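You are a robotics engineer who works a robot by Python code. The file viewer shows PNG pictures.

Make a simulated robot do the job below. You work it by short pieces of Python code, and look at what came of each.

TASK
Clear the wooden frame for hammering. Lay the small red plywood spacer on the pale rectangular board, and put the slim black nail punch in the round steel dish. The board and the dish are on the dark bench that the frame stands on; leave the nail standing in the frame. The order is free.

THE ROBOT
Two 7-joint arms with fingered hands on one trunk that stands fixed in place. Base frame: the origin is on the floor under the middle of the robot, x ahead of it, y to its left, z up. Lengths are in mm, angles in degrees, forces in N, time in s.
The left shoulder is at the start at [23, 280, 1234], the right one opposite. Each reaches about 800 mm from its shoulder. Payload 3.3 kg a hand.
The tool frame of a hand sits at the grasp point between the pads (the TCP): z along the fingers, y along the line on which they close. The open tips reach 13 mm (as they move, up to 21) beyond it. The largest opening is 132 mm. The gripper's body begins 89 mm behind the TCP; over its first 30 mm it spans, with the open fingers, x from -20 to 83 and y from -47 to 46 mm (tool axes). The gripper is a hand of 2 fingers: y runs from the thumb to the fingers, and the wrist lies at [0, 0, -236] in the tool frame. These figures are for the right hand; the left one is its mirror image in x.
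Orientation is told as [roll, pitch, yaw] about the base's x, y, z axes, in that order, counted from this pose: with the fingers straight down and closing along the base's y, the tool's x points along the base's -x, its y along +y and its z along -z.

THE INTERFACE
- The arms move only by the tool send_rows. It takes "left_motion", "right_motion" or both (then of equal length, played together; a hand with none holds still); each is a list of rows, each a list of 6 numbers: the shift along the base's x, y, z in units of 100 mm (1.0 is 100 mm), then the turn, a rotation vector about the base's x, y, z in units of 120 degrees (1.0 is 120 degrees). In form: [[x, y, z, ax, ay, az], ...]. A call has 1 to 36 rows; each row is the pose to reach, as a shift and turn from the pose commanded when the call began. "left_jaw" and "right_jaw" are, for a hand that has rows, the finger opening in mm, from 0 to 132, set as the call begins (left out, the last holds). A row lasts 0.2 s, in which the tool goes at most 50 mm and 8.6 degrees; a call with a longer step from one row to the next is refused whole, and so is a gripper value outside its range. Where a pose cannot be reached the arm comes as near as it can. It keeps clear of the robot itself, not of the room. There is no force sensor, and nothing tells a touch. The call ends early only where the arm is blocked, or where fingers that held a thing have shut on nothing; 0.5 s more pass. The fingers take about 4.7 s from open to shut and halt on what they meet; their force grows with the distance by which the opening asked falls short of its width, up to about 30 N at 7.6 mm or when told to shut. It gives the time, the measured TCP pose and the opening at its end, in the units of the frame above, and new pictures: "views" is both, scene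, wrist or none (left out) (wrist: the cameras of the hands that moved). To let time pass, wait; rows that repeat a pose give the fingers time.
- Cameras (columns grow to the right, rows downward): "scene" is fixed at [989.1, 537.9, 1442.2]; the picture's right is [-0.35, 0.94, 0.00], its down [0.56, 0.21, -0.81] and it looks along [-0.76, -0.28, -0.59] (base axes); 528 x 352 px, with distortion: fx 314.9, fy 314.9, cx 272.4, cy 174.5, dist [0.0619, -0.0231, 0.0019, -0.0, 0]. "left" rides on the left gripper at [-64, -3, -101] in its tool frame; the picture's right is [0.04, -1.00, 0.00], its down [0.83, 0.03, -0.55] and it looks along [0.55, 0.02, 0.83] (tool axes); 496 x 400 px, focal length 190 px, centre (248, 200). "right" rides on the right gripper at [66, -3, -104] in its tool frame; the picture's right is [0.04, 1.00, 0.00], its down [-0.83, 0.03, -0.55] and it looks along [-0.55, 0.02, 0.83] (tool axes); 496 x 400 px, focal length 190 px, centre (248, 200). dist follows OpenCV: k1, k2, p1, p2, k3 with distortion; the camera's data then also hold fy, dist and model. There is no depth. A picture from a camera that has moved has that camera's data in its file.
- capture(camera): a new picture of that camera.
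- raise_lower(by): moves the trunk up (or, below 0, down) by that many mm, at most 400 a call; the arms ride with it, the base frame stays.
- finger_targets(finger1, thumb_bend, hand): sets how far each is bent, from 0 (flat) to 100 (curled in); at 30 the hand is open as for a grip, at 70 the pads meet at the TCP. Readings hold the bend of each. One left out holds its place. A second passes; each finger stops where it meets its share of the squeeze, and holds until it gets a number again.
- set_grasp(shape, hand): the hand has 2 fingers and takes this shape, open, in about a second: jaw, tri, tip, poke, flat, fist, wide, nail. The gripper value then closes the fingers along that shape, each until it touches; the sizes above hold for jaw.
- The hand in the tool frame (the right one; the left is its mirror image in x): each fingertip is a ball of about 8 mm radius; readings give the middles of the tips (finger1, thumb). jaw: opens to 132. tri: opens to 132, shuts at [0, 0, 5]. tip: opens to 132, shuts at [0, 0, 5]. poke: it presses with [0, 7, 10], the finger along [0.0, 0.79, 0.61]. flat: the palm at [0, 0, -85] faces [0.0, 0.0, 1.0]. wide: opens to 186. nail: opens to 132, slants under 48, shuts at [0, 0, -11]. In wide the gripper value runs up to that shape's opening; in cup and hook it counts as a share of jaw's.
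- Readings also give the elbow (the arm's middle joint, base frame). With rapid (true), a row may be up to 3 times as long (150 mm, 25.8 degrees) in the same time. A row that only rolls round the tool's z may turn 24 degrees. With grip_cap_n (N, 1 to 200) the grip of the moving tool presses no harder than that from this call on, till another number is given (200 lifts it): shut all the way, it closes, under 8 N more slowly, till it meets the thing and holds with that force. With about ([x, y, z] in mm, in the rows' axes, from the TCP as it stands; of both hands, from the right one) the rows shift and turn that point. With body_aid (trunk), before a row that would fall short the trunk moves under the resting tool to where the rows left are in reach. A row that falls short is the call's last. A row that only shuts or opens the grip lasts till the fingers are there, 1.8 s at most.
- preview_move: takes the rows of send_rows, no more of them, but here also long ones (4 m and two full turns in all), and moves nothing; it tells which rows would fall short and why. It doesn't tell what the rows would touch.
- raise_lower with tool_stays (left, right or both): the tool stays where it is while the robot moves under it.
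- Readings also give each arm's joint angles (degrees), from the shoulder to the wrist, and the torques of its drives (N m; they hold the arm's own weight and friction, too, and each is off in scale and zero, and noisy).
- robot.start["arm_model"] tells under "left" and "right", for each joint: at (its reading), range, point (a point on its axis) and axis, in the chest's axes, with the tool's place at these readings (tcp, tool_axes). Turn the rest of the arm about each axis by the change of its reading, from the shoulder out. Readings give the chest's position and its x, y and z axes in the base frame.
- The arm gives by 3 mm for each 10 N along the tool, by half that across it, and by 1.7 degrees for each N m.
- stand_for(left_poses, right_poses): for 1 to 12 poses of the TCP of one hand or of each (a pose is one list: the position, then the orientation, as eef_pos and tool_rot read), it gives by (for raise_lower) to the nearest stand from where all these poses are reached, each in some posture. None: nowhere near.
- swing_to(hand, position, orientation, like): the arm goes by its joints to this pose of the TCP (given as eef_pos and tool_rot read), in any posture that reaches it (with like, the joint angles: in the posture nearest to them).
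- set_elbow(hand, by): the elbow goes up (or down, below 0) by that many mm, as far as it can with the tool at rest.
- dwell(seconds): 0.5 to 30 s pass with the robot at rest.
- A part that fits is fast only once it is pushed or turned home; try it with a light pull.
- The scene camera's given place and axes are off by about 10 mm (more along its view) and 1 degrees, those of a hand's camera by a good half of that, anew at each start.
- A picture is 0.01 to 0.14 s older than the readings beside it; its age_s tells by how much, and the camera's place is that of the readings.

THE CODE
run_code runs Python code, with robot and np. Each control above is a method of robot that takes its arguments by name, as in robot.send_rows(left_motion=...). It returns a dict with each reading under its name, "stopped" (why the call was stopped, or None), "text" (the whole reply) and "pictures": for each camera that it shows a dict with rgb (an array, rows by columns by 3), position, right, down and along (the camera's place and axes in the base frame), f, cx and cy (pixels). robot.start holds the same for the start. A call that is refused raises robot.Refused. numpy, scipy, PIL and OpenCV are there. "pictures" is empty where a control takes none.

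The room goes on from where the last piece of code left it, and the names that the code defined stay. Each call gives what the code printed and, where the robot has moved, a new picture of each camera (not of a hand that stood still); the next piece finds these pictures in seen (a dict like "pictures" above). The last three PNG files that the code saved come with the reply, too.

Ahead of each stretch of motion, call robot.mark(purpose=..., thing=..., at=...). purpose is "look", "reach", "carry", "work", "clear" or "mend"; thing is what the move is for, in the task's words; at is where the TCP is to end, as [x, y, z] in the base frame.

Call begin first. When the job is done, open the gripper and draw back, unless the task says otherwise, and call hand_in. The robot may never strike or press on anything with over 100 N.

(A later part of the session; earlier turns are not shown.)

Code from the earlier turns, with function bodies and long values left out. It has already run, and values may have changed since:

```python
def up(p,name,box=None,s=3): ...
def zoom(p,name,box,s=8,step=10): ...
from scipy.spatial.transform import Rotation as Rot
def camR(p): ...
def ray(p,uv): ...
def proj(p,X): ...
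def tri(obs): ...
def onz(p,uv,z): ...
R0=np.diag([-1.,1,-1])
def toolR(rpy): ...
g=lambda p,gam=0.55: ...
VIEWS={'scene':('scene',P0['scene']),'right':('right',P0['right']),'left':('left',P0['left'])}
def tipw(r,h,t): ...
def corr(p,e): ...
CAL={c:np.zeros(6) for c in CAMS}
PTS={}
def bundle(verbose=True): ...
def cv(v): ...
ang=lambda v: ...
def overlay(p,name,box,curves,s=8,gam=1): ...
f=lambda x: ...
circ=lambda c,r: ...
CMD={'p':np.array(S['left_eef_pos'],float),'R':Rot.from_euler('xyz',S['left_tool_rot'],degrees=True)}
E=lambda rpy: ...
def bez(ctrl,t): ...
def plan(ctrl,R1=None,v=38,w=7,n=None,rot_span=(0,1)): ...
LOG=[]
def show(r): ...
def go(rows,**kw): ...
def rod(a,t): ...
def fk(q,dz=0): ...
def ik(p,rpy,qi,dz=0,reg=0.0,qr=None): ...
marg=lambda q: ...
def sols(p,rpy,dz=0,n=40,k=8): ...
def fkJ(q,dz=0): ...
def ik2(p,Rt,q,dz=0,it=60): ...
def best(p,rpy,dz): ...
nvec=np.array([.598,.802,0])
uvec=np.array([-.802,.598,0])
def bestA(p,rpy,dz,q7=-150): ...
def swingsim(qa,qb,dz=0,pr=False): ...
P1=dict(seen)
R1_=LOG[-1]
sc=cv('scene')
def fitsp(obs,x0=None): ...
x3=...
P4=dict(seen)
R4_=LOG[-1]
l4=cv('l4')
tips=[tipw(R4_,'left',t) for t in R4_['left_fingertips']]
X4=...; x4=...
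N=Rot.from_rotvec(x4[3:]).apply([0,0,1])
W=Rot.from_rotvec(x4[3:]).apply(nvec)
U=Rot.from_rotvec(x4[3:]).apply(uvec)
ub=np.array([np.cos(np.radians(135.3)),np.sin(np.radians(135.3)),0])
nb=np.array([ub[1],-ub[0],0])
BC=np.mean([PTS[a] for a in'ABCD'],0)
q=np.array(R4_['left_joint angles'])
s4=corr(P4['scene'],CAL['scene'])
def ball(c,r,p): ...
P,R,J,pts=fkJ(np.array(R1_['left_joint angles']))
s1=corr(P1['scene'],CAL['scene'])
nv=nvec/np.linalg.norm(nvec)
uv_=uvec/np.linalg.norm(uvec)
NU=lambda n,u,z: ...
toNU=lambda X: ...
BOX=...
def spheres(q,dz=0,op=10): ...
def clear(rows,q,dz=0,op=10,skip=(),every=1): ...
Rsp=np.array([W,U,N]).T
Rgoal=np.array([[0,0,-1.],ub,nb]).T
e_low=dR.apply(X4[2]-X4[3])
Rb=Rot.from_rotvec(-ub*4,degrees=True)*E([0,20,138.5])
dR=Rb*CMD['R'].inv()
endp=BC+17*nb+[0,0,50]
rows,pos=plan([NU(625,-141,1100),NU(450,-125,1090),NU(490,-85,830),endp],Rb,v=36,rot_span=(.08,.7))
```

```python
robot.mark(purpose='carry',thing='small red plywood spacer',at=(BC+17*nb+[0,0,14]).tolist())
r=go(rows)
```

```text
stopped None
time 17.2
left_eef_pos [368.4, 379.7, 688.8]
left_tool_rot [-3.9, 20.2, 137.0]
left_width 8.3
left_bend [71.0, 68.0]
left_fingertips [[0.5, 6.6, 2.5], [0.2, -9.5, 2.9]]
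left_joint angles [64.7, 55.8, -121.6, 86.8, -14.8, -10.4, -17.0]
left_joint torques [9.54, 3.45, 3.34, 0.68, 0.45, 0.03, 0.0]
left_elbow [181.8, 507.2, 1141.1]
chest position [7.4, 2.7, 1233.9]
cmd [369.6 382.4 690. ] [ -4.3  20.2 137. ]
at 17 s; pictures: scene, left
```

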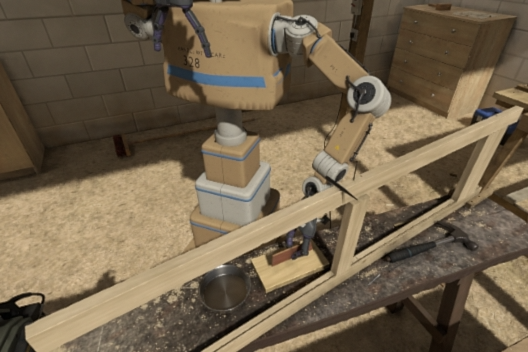

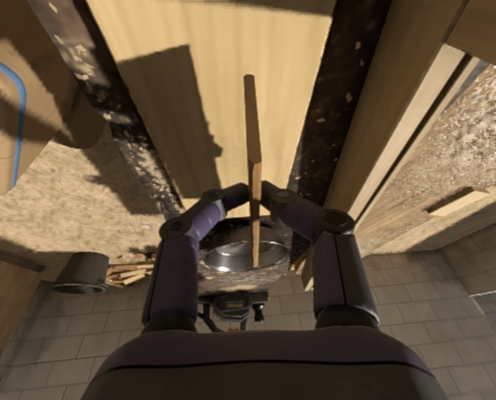

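```python
P5=dict(seen);R5_=LOG[-1];VIEWS['l5']=('left',P5['left']);l5=cv('l5')
tips=[tipw(R5_,'left',t) for t in R5_['left_fingertips']]
bd=[PTS[a]*(1-t)+PTS[b]*t for a,b in('BA','AD','DC') for t in np.linspace(0,1,20)]
overlay(l5,'a.png',(70,0,370,290),[bd,circ([524,228,662.5],73)]+[[t] for t in tips],5,.8)
zoom(g(P5['left'],.8),'b.png',(200,60,310,290),6)
zoom(g(P5['scene'],.8),'c.png',(240,210,340,300),12)
```

```text
at 17 s; pictures: a.png, b.png, c.png
```

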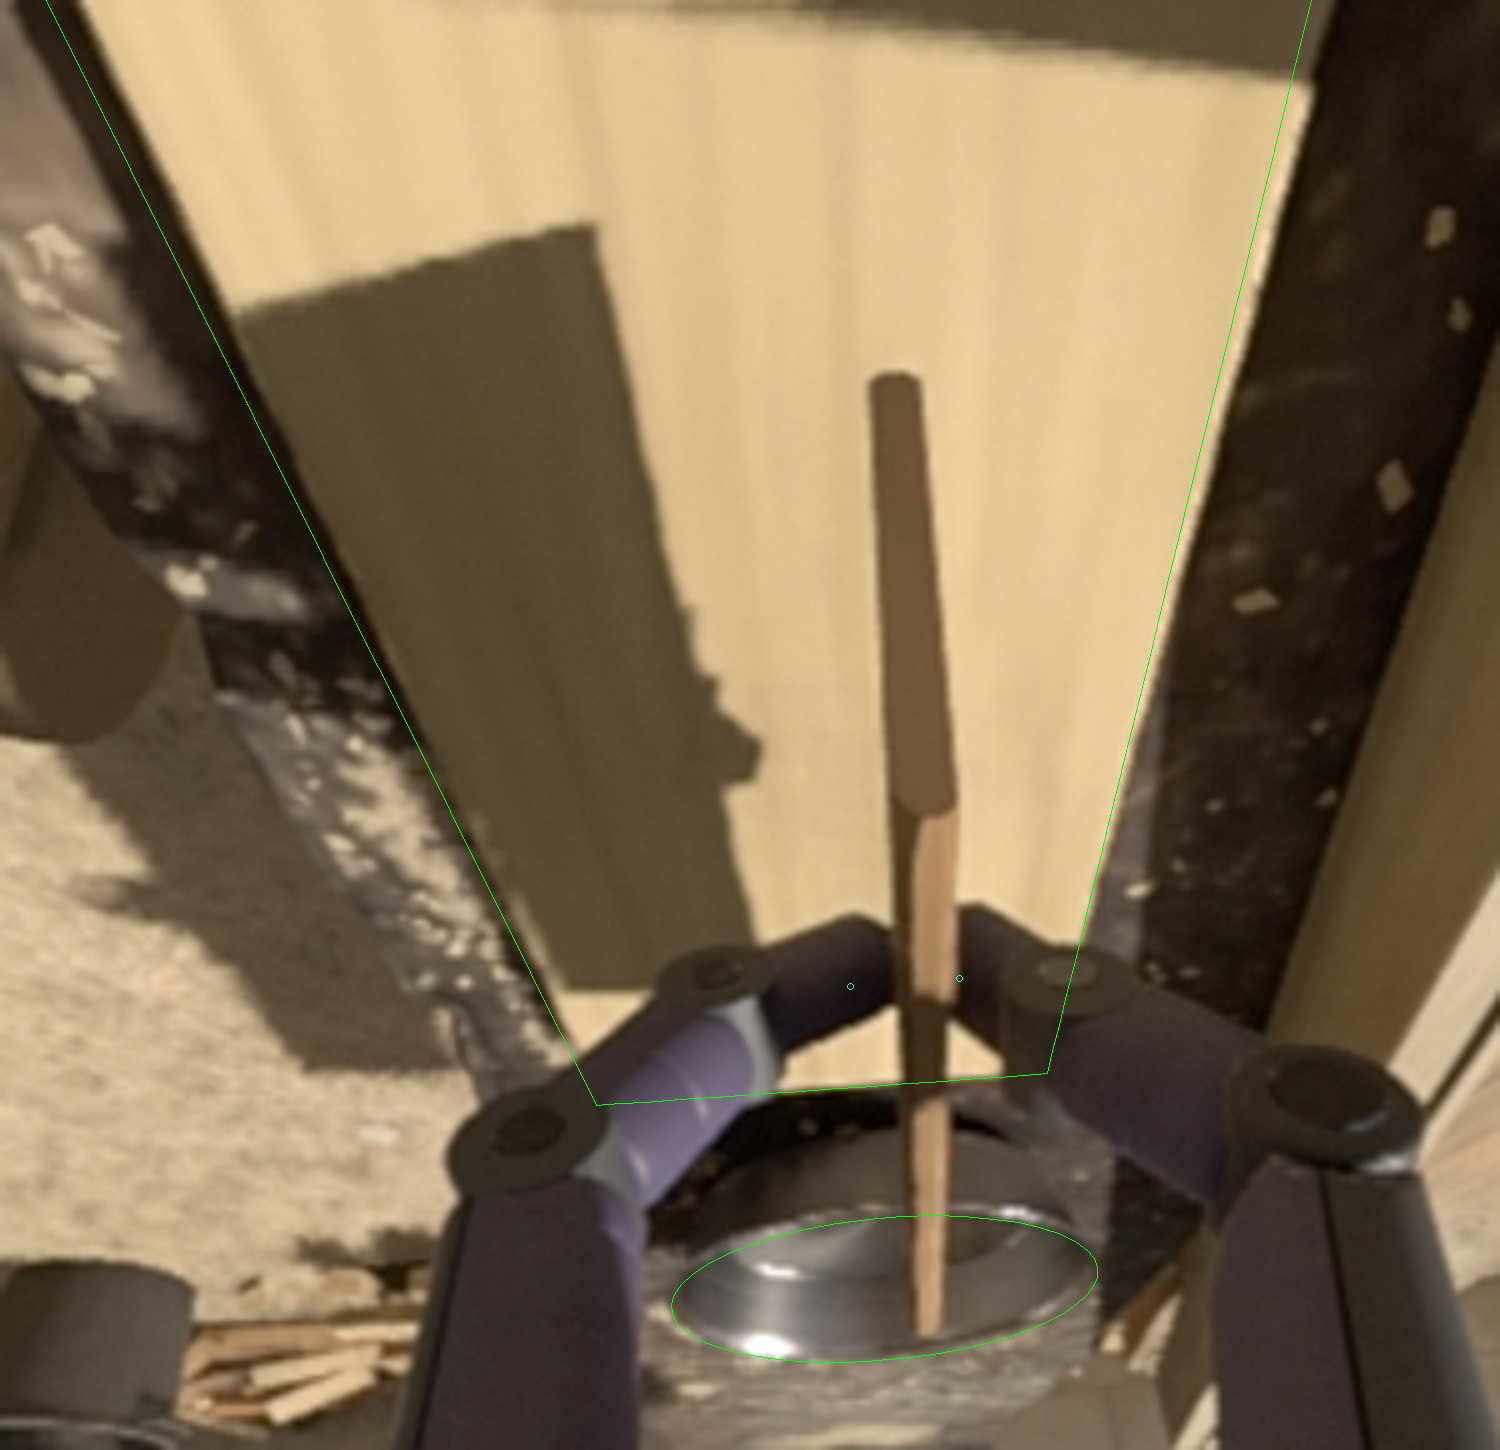

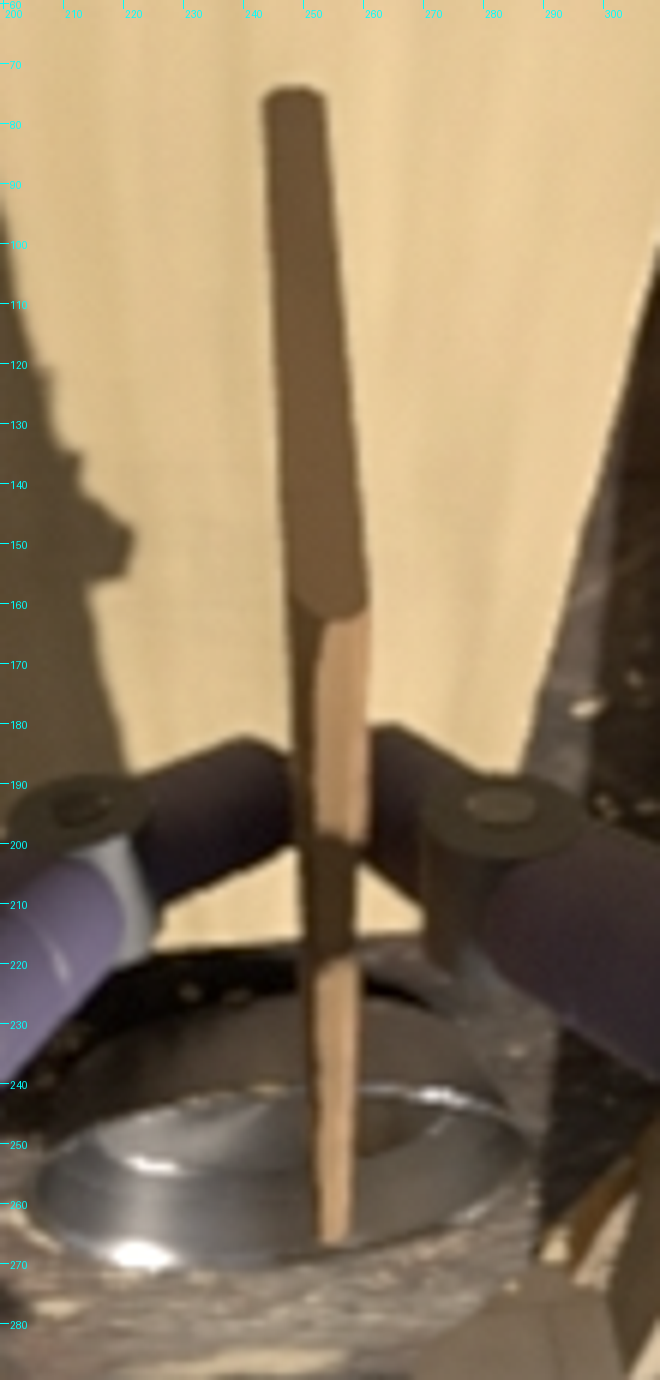

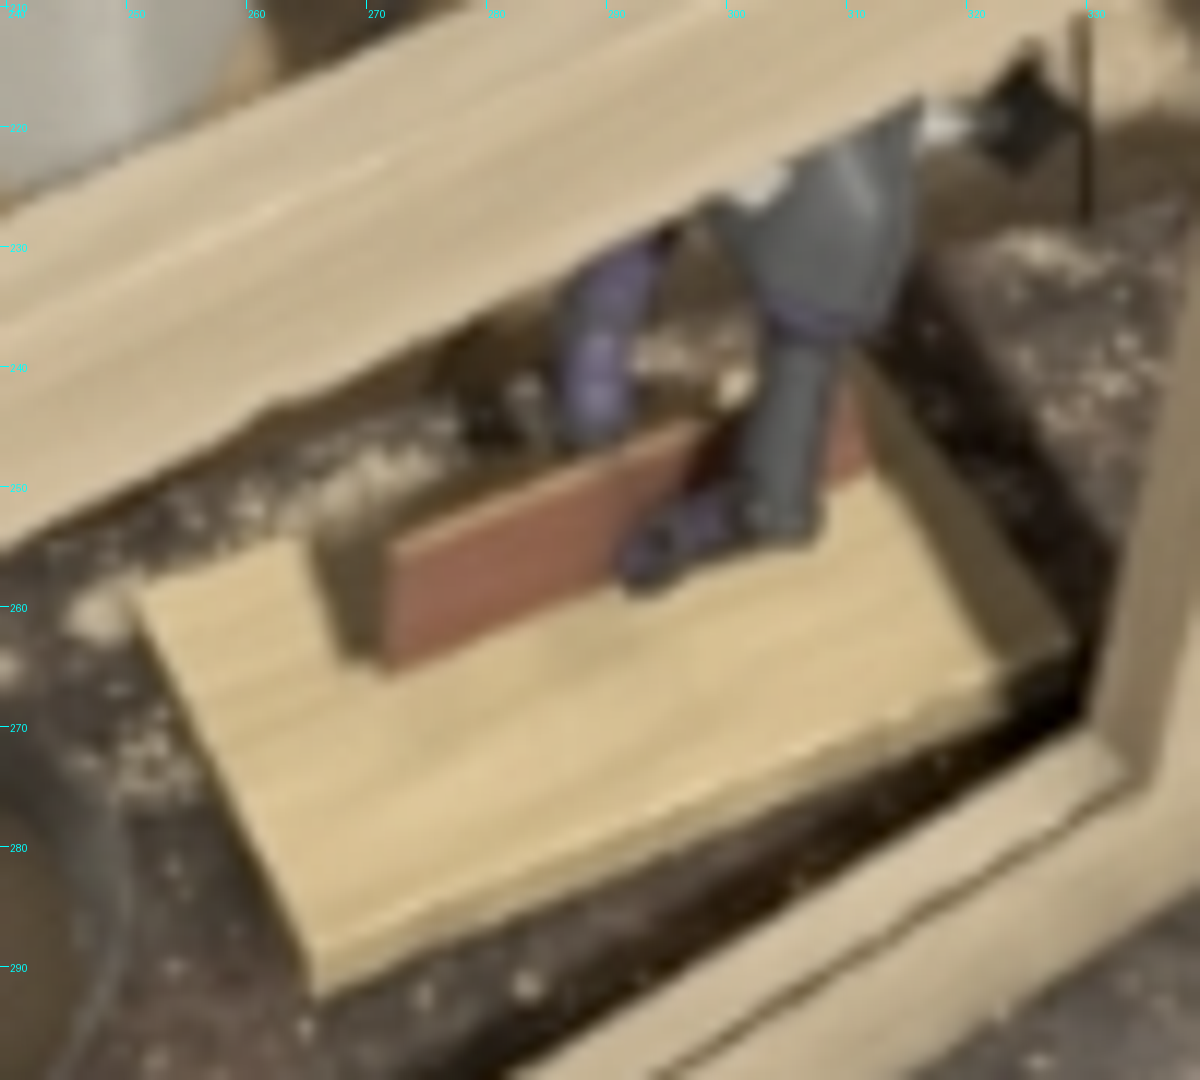

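```python
x0=np.r_[np.array(R5_['left_eef_pos'])+[0,0,9],(dR*Rot.from_rotvec(x4[3:])).as_rotvec()]
x5,X5=fitsp([(l5,2,(253.5,74.8)),(l5,1,(261.2,159.0)),(l5,0,(257.3,266.7)),(sc,0,(272.4,255.9)),(sc,3,(271.8,265.75)),(sc,2,(312.2,248.8))],x0)
N5=Rot.from_rotvec(x5[3:]).apply([0,0,1]);print('yaw of spacer',ang(X5[2]-X5[3]))
for z in(637,640,643):
    L=[onz(l5,(70+x/5-.5,y/5-.5),z) for x,y in[(78,0),(230,315),(565,1000)]];Rr=[onz(l5,(70+x/5-.5,y/5-.5),z) for x,y in[(1313,90),(1170,640),(1087,935)]];F=[onz(l5,uv,z) for uv in[(226,217.5),(268,214.5)]]
    print(z,[round((p-BC)@nb,1) for p in L+Rr],[round((p-BC)@ub,1) for p in F])
print('foot across',[(p-BC)@nb for p in X5[2:]],'along',[(p-BC)@ub for p in X5[2:]])
# slope of the cut end's mid-line against the plumb line
mid=lambda uv,ref:(lambda o,d:o+d*((ref-o)@ub)/(d@ub))(*ray(l5,uv))
a=mid((248.5,76),X5[2]);b=mid((254.3,158),X5[1]);print(a,b,np.degrees(np.arctan2((b-a)@nb,(b-a)[2])))
print('thick',(mid((253.7,78),X5[2])-mid((243.2,78),X5[2]))@nb)
```

```text
res [-0.1  0.1  0.1  0.  -0.2  0.1  0.5  0.   0.4  0.3  0.5  0.5] normal [0.679, 0.733, 0.04] tilt 87.69833117458458
[[ 419.4  337.5  719.   521.4 -134.5]
 [ 323.4  425.9  719.5  535.    -4.7]
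 [ 317.5  433.7  675.5  537.7    4.7]
 [ 422.8  336.5  676.9  522.7 -137.9]]
yaw of spacer 137.28249474441677
637 [np.float64(-58.1), np.float64(-58.0), np.float64(-56.3), np.float64(62.2), np.float64(63.1), np.float64(62.6)] [np.float64(-113.6), np.float64(-113.4)]
640 [np.float64(-56.7), np.float64(-56.5), np.float64(-54.9), np.float64(61.0), np.float64(61.8), np.float64(61.3)] [np.float64(-108.5), np.float64(-108.3)]
643 [np.float64(-55.2), np.float64(-55.1), np.float64(-53.5), np.float64(59.7), np.float64(60.5), np.float64(60.0)] [np.float64(-103.5), np.float64(-103.3)]
foot across [np.float64(16.820893268923964), np.float64(21.779677741478956)] along [np.float64(73.12773130647939), np.float64(-70.12814797672593)]
[315.9 432.1 676.5] [321.7 424.2 718.7] -2.054845483480305
thick 4.569452439437781
at 17 s; pictures: none, as the robot has not moved
```

```python
Rn=Rot.from_rotvec([0,0,-1.5],degrees=True)*Rot.from_rotvec(ub*1.2,degrees=True)*CMD['R']
rows,pos=plan([CMD['p']+2.5*nb+[0,0,-36.2]],Rn,v=10)
r=go(rows)
PA=robot.capture(camera='left')['pictures']['left'];zoom(g(PA,.8),'a.png',(150,40,350,290),5)
```

```text
stopped None
time 18.7
left_eef_pos [371.5, 384.4, 653.4]
left_tool_rot [-3.2, 20.1, 135.9]
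left_width 8.3
left_bend [71.0, 68.0]
left_fingertips [[0.5, 6.6, 2.5], [0.2, -9.5, 2.9]]
left_joint angles [59.3, 50.4, -121.2, 75.5, -11.3, -4.2, -18.5]
left_joint torques [8.05, 3.94, 2.3, 0.62, 0.23, 0.07, 0.01]
left_elbow [188.0, 488.3, 1116.9]
chest position [6.9, 2.3, 1234.0]
cmd [371.4 384.2 653.8] [ -3.   20.1 136. ]
at 19 s; pictures: scene, left, a.png
```

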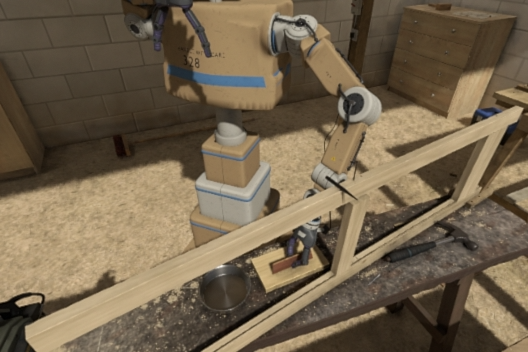

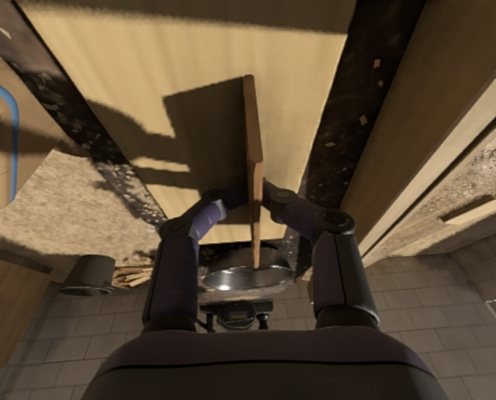

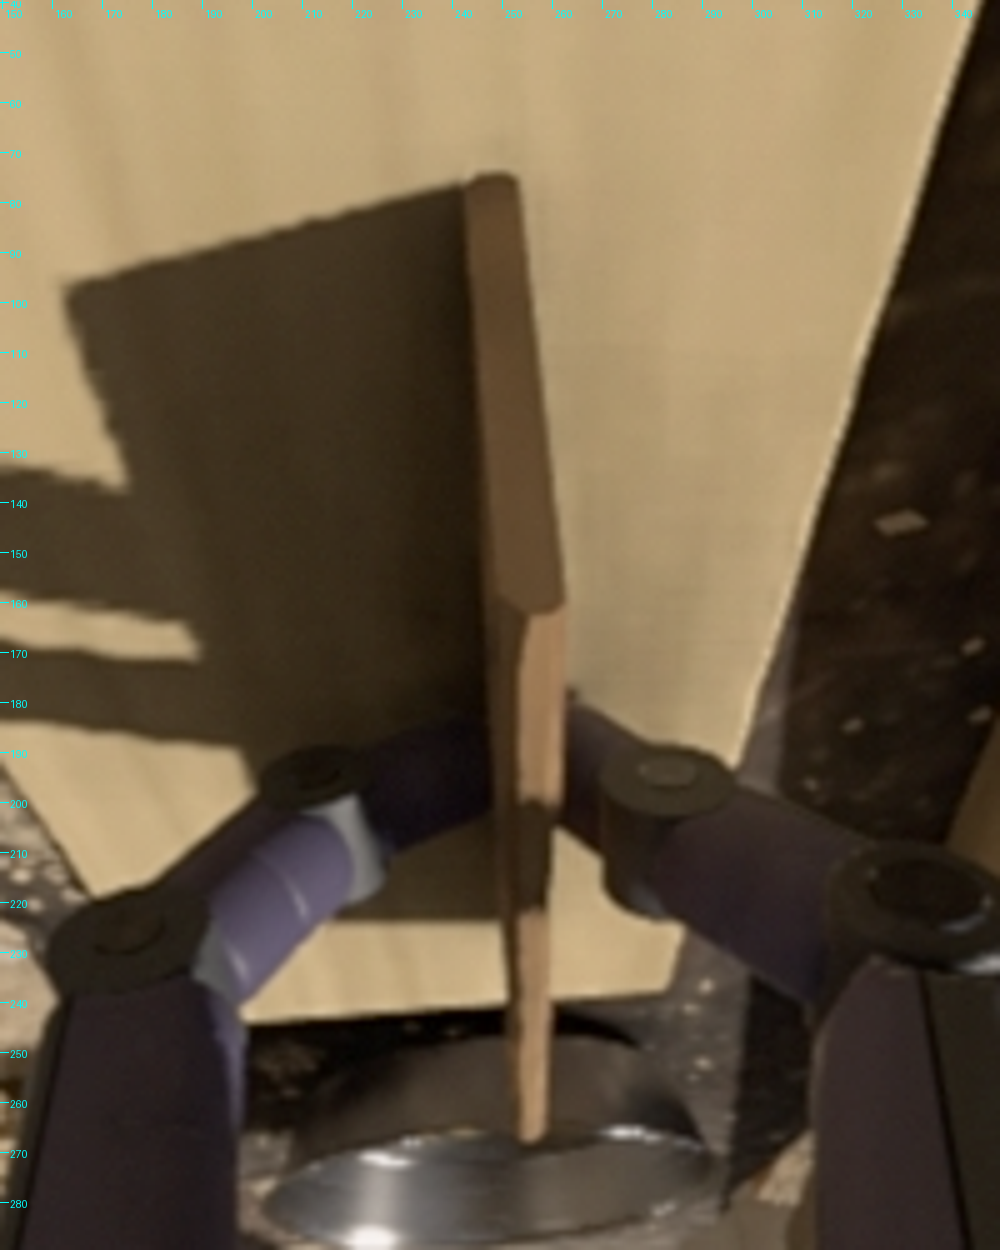

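```python
r=go([[0,0,0,0,0,0]],left_jaw=18)
print([tipw(r,'left',t) for t in r['left_fingertips']])
PA=robot.capture(camera='left')['pictures']['left'];zoom(g(PA,.8),'a.png',(150,40,350,290),5)
```

```text
stopped None
time 20.0
left_eef_pos [371.5, 384.0, 653.4]
left_tool_rot [-3.1, 20.0, 135.9]
left_width 16.4
left_bend [69.0, 66.0]
left_fingertips [[0.4, 10.5, 2.9], [-0.4, -13.4, 2.8]]
left_joint angles [59.2, 50.3, -121.2, 75.4, -11.3, -4.3, -18.4]
left_joint torques [8.94, 4.9, 2.41, 0.34, 0.24, -0.12, 0.02]
left_elbow [191.4, 489.2, 1115.4]
chest position [7.2, 2.4, 1233.9]
cmd [371.4 384.2 653.8] [ -3.   20.1 136. ]
[array([365.4, 375.5, 650.3]), array([381.2, 393.5, 651.3])]
at 20 s; pictures: scene, left, a.png
```

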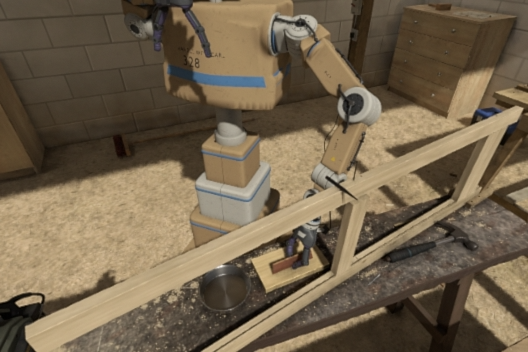

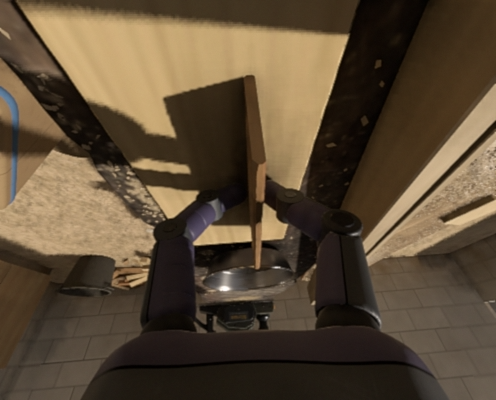

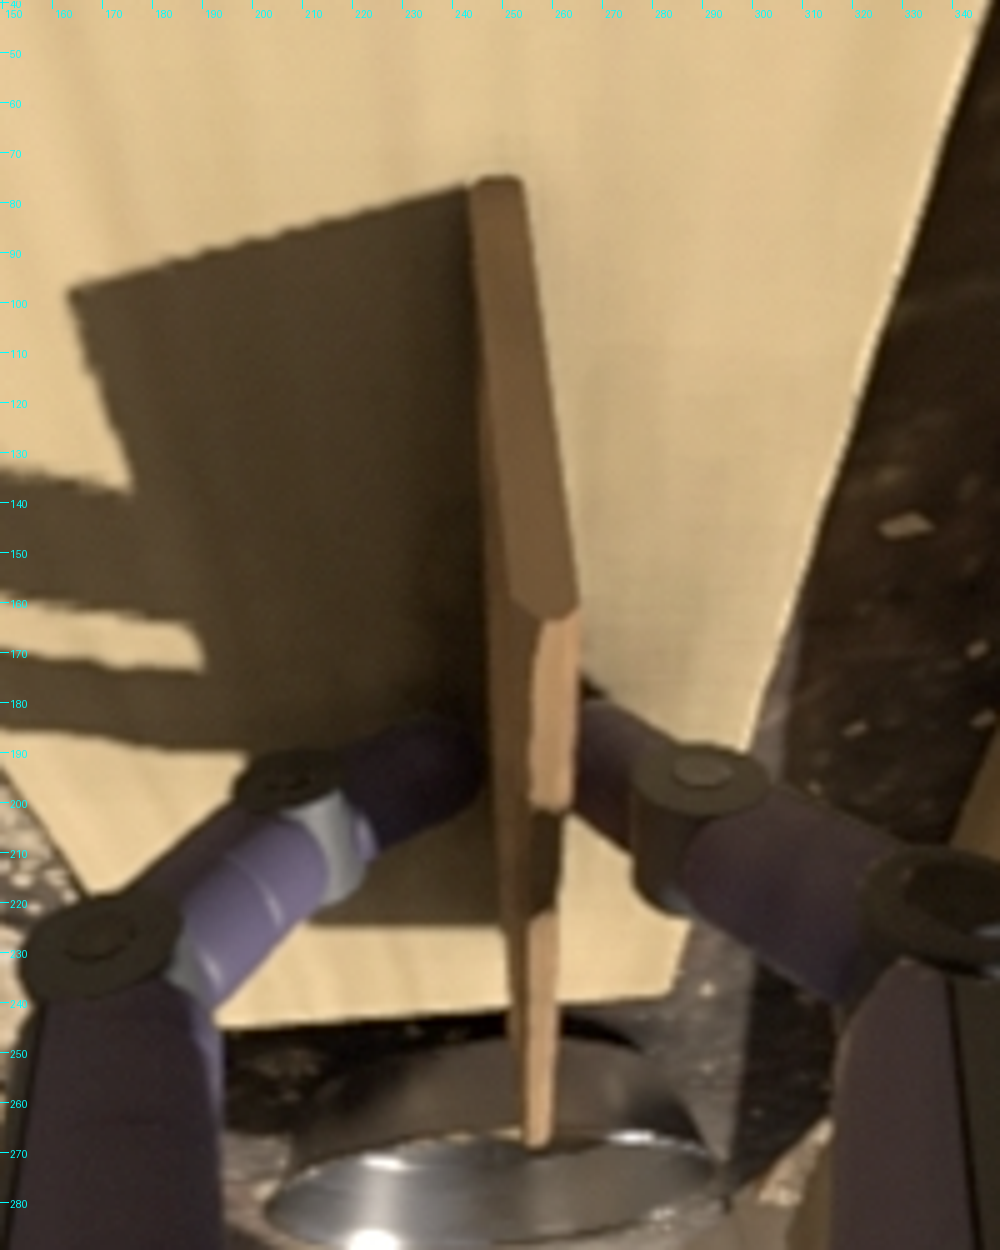

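```python
path=[(0,1),(0,6),(0,13),(1,18),(4,20.5),(9,21),(14,21),(19,21),(24,21),(30,22),(37,24),(45,29)]
rows=[list(map(float,np.r_[(-a*nb+[0,0,h])/100,0,0,0])) for a,h in path]
robot.mark(purpose='mend',thing='small red plywood spacer',at=(CMD['p']-45*nb+[0,0,29]).tolist())
r=go(rows,left_jaw=28)
```

```text
stopped None
time 22.9
left_eef_pos [339.2, 351.5, 683.1]
left_tool_rot [-3.1, 20.0, 136.0]
left_width 28.0
left_bend [61.0, 62.0]
left_fingertips [[0.3, 21.6, 5.3], [0.1, -22.6, 4.7]]
left_joint angles [63.7, 55.9, -123.5, 93.3, -12.9, -16.0, -16.7]
left_joint torques [8.87, 3.82, 3.1, 0.98, 0.41, 0.07, 0.0]
left_elbow [178.5, 509.7, 1138.0]
chest position [6.8, 3.5, 1232.5]
cmd [339.7 352.2 682.8] [ -3.   20.1 136. ]
at 23 s; pictures: scene, left
```

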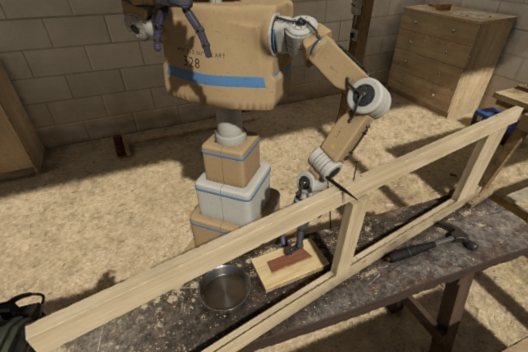

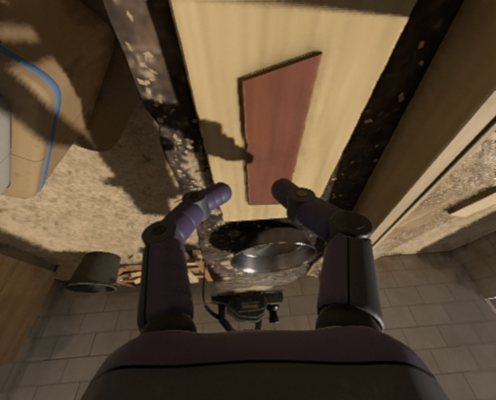

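```python
P6=dict(seen);R6_=LOG[-1];VIEWS['l6']=('left',P6['left']);l6=cv('l6');l1=cv('l1')
def intool(p,r,uv,x=-11):
    Rt=toolR(r['left_tool_rot']);o,d=ray(p,uv);o=Rt.T@(o-r['left_eef_pos']);d=Rt.T@d;return o+d*(x-o[0])/d[0]
print('jaw28',[intool(l6,R6_,uv) for uv in[(193,197),(157,232),(305,196),(350,224)]])
print('jaw shut',[intool(l4,R4_,uv) for uv in[(212.5,195.5),(172,226),(285,195),(339,222)]])
print('spacer on board',[((onz(l6,uv,644)-BC)@ub,(onz(l6,uv,644)-BC)@nb) for uv in[(242,79),(321,53),(248,204)]])
print('punch',toNU(PTS['p_head']),toNU(PTS['p_tip']),'nail',toNU(PTS['nail']))
print([toNU(onz(l1,(140+x/8-.5,y/8-.5),1012)) for x,y in[(368,102),(400,110),(560,103),(740,92),(990,77),(1100,65),(1250,40),(1400,10)]])
robot.mark(purpose='reach',thing='slim black nail punch',at=NU(623,-30,1005).tolist())
r=robot.set_grasp(shape='nail',hand='left');LOG.append(r);show(r)
```

```text
jaw28 [array([-11. ,  34.2, -14.8]), array([-11. ,  45.1, -46.1]), array([-11. , -36. , -19.3]), array([-11. , -51.5, -45.9])]
jaw shut [array([-11. ,  22.7, -11. ]), array([-11. ,  39.8, -39.1]), array([-11. , -23.5, -14.1]), array([-11. , -46.3, -41. ])]
spacer on board [(np.float64(62.45182548629701), np.float64(-25.568592135973603)), (np.float64(73.44533202585404), np.float64(18.0892144173921)), (np.float64(-66.92423422748503), np.float64(-23.971878080550592))]
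punch [ 593.9  -31.  1010.3] [ 692.3  -28.2 1009. ] nail [ 632.3   19.8 1005.3]
[array([ 594.1,  -34.8, 1012. ]), array([ 596.6,  -35.4, 1012. ]), array([ 610.3,  -35.3, 1012. ]), array([ 625.7,  -35.1, 1012. ]), array([ 646.9,  -34.8, 1012. ]), array([ 656.2,  -34.3, 1012. ]), array([ 668.6,  -33.1, 1012. ]), array([ 680.7,  -31.7, 1012. ])]
stopped None
time 23.8
left_eef_pos [339.4, 351.5, 682.9]
left_tool_rot [-3.1, 20.0, 135.9]
left_width 124.9
left_bend [31.0, 32.0]
left_fingertips [[0.3, 72.9, 6.0], [-0.7, -74.3, 4.8]]
left_joint angles [63.7, 55.9, -123.5, 93.2, -12.9, -15.9, -16.7]
left_joint torques [8.55, 3.75, 3.1, 1.3, 0.48, -0.02, 0.01]
left_elbow [178.5, 509.7, 1138.0]
chest position [6.8, 3.5, 1232.5]
at 24 s; pictures: scene, left
```

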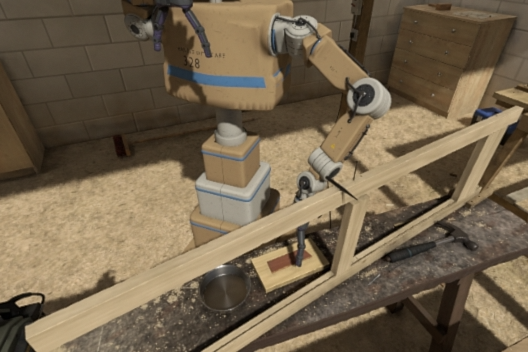

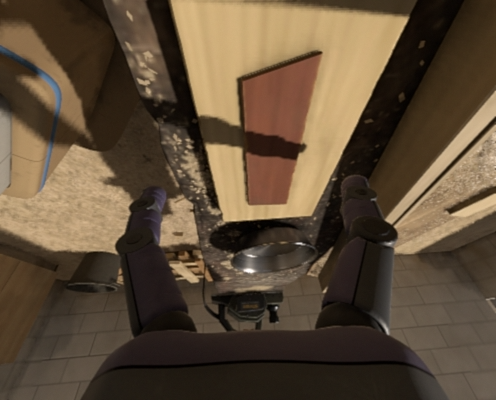

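```python
Rp=E([0,-12,60])
rows,pos=plan([NU(455,-60,850),NU(420,-50,1075),NU(560,-33,1065),NU(598,-30,1045)],Rp,v=36,rot_span=(.03,.9))
clear(rows,np.array(LOG[-1]['left_joint angles']),op=70);print(len(rows),robot.preview_move(left_motion=rows)['text'])
def absrow(p,R):return list(map(float,np.r_[(np.array(p)-CMD['p'])/100,(R*CMD['R'].inv()).as_rotvec(degrees=True)/120]))
more=rows+[absrow(NU(623,-30,1002),Rp),absrow(NU(623,-30,1035),Rp),absrow(NU(560,-50,1050),Rp),absrow(NU(470,-110,1000),E([0,-12,40])),absrow(NU(460,-230,850),E([0,-12,10])),absrow(NU(485,-275,780),E([0,-12,0]))]
print(robot.preview_move(left_motion=more)['text'])
```

```text
0 [485. -62. 685.] m 26 e 0 {'rail': '72j5', 'post': '68j5', 'low': '75fing', 'punch': '68j5', 'nail': '82j5'}
1 [483. -62. 694.] m 28 e 0 {'rail': '72j5', 'post': '70j5', 'low': '80fing', 'punch': '66j5', 'nail': '80j5'}
2 [481. -61. 707.] m 29 e 0 {'rail': '73j5', 'post': '73j5', 'low': '89fing', 'punch': '62j5', 'nail': '78j5'}
3 [478. -61. 726.] m 30 e 0 {'rail': '73j5', 'post': '80j5', 'low': '102fing', 'punch': '58j5', 'nail': '77j5'}
4 [474. -61. 750.] m 31 e 0 {'rail': '80j5', 'post': '94fing', 'low': '121fing', 'punch': '57j5', 'nail': '78j5'}
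5 [470. -60. 780.] m 32 e 0 {'rail': '95j5', 'post': '103fing', 'low': '145fing', 'punch': '67j5', 'nail': '83j5'}
6 [466. -59. 813.] m 27 e 0 {'rail': '115body', 'post': '103cam', 'low': '173fing', 'punch': '85j6', 'nail': '98j5'}
7 [463. -58. 846.] m 22 e 0 {'rail': '105cam', 'post': '100cam', 'low': '202fing', 'punch': '90body', 'nail': '121cam'}
8 [462. -56. 878.] m 16 e 0 {'rail': '101cam', 'post': '99cam', 'low': '232fing', 'punch': '76cam', 'nail': '107cam'}
9 [463. -54. 911.] m 11 e 0 {'rail': '98cam', 'post': '106cam', 'low': '261fing', 'punch': '67cam', 'nail': '101cam'}
10 [467. -52. 944.] m 9 e 0 {'rail': '101cam', 'post': '121cam', 'low': '290fing', 'punch': '67cam', 'nail': '96cam'}
11 [474. -49. 976.] m 8 e 0 {'rail': '111cam', 'post': '141cam', 'low': '317fing', 'punch': '79cam', 'nail': '93cam'}
12 [ 487.  -46. 1006.] m 7 e 0 {'rail': '111fing', 'post': '142fing', 'low': '341fing', 'punch': '91fing', 'nail': '96cam'}
13 [ 507.  -42. 1032.] m 7 e 0 {'rail': '100fing', 'post': '134fing', 'low': '360fing', 'punch': '78fing', 'nail': '101cam'}
14 [ 532.  -38. 1047.] m 6 e 0 {'rail': '85fing', 'post': '118fing', 'low': '369fing', 'punch': '64fing', 'nail': '96fing'}
15 [ 556.  -35. 1053.] m 5 e 0 {'rail': '69fing', 'post': '104fing', 'low': '370fing', 'punch': '51fing', 'nail': '69fing'}
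16 [ 575.  -32. 1052.] m 5 e 0 {'rail': '53fing', 'post': '93fing', 'low': '367fing', 'punch': '42fing', 'nail': '50fing'}
17 [ 588.  -31. 1049.] m 5 e 0 {'rail': '42fing', 'post': '84fing', 'low': '363fing', 'punch': '38fing', 'nail': '36fing'}
18 [ 596.  -30. 1046.] m 5 e 0 {'rail': '35fing', 'post': '78fing', 'low': '359fing', 'punch': '35fing', 'nail': '29fing'}
19 [ 598.  -30. 1045.] m 5 e 0 {'rail': '32fing', 'post': '76fing', 'low': '358fing', 'punch': '34fing', 'nail': '26fing'}
20 every row is in reach
left fingertips at the last pose, as now bent (base frame): [[319.0, 499.0, 1040.0], [447.0, 425.0, 1040.0]]
every row is in reach
left fingertips at the last pose, as now bent (base frame): [[511.0, 298.0, 775.0], [511.0, 150.0, 775.0]]
at 24 s; pictures: scene
```

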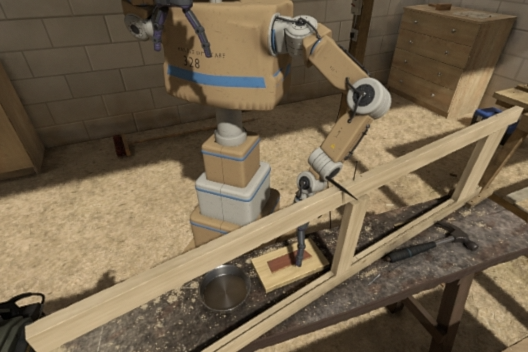

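```python
rows,pos=plan([NU(470,-60,850),NU(440,-50,1070),NU(560,-33,1062),NU(602,-30,1040)],Rp,v=36,rot_span=(.03,.9))
clear(rows,np.array(LOG[-1]['left_joint angles']),op=70,every=3)
pv=robot.preview_move(left_motion=rows);print(pv['text'])
if 'short' not in pv['text']: r=go(rows,left_jaw=20)
```

```text
0 [485. -62. 685.] m 26 e 0 {'rail': '72j5', 'post': '68j5', 'low': '74fing', 'punch': '68j5', 'nail': '82j5'}
3 [481. -61. 725.] m 30 e 0 {'rail': '71j5', 'post': '78j5', 'low': '99fing', 'punch': '56j5', 'nail': '74j5'}
6 [475. -59. 811.] m 29 e 0 {'rail': '107body', 'post': '94cam', 'low': '166fing', 'punch': '76j6', 'nail': '91j5'}
9 [475. -54. 907.] m 12 e 0 {'rail': '86cam', 'post': '94cam', 'low': '252fing', 'punch': '56cam', 'nail': '89cam'}
12 [ 496.  -46. 1000.] m 7 e 0 {'rail': '101fing', 'post': '133fing', 'low': '333fing', 'punch': '83fing', 'nail': '85cam'}
15 [ 561.  -35. 1049.] m 5 e 0 {'rail': '62fing', 'post': '98fing', 'low': '365fing', 'punch': '46fing', 'nail': '64fing'}
18 [ 600.  -30. 1041.] m 5 e 0 {'rail': '28fing', 'post': '72fing', 'low': '354fing', 'punch': '33fing', 'nail': '25fing'}
19 [ 602.  -30. 1040.] m 5 e 0 {'rail': '26fing', 'post': '70fing', 'low': '353fing', 'punch': '32fing', 'nail': '22fing'}
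every row is in reach
left fingertips at the last pose, as now bent (base frame): [[321.0, 502.0, 1035.0], [449.0, 428.0, 1035.0]]
stopped None
time 28.4
left_eef_pos [385.6, 464.8, 1039.2]
left_tool_rot [-0.2, -12.0, 60.0]
left_width 19.9
left_bend [70.0, 53.0]
left_fingertips [[0.1, 17.9, -10.8], [0.2, -19.0, -11.6]]
left_joint angles [139.8, 51.6, -138.0, 105.1, -79.3, 13.4, -76.7]
left_joint torques [10.29, -5.46, 4.41, -1.4, -0.02, -0.32, 0.07]
left_elbow [168.4, 496.9, 1365.9]
chest position [7.0, 3.5, 1232.9]
cmd [ 383.9  464.7 1040. ] [  0. -12.  60.]
at 28 s; pictures: scene, left
```

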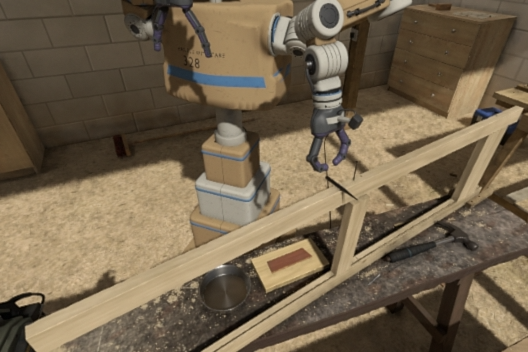

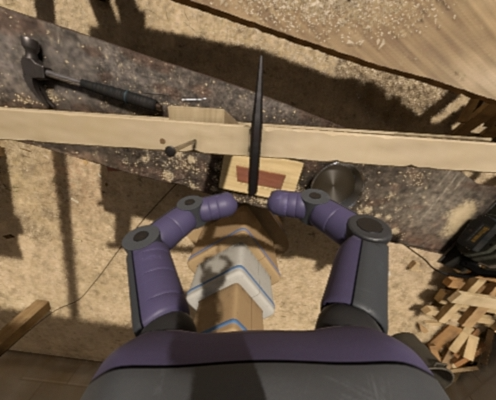

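```python
P7=dict(seen);R7_=LOG[-1];VIEWS['l7']=('left',P7['left']);l7=cv('l7')
tips=[tipw(R7_,'left',t) for t in R7_['left_fingertips']]
nh=PTS['nail']+[0,0,52.5]
overlay(l7,'a.png',(150,45,330,225),[[t] for t in tips]+[[PTS[k]] for k in('p_head','p_tip','nail','knot','A','B','C','D')]+[[nh]],8,.8)
overlay(corr(P7['scene'],CAL['scene']),'b.png',(290,105,390,210),[[t] for t in tips],12,.8)
zoom(g(P7['left'],.8),'c.png',(110,150,410,340),5)
```

```text
at 28 s; pictures: a.png, b.png, c.png
```

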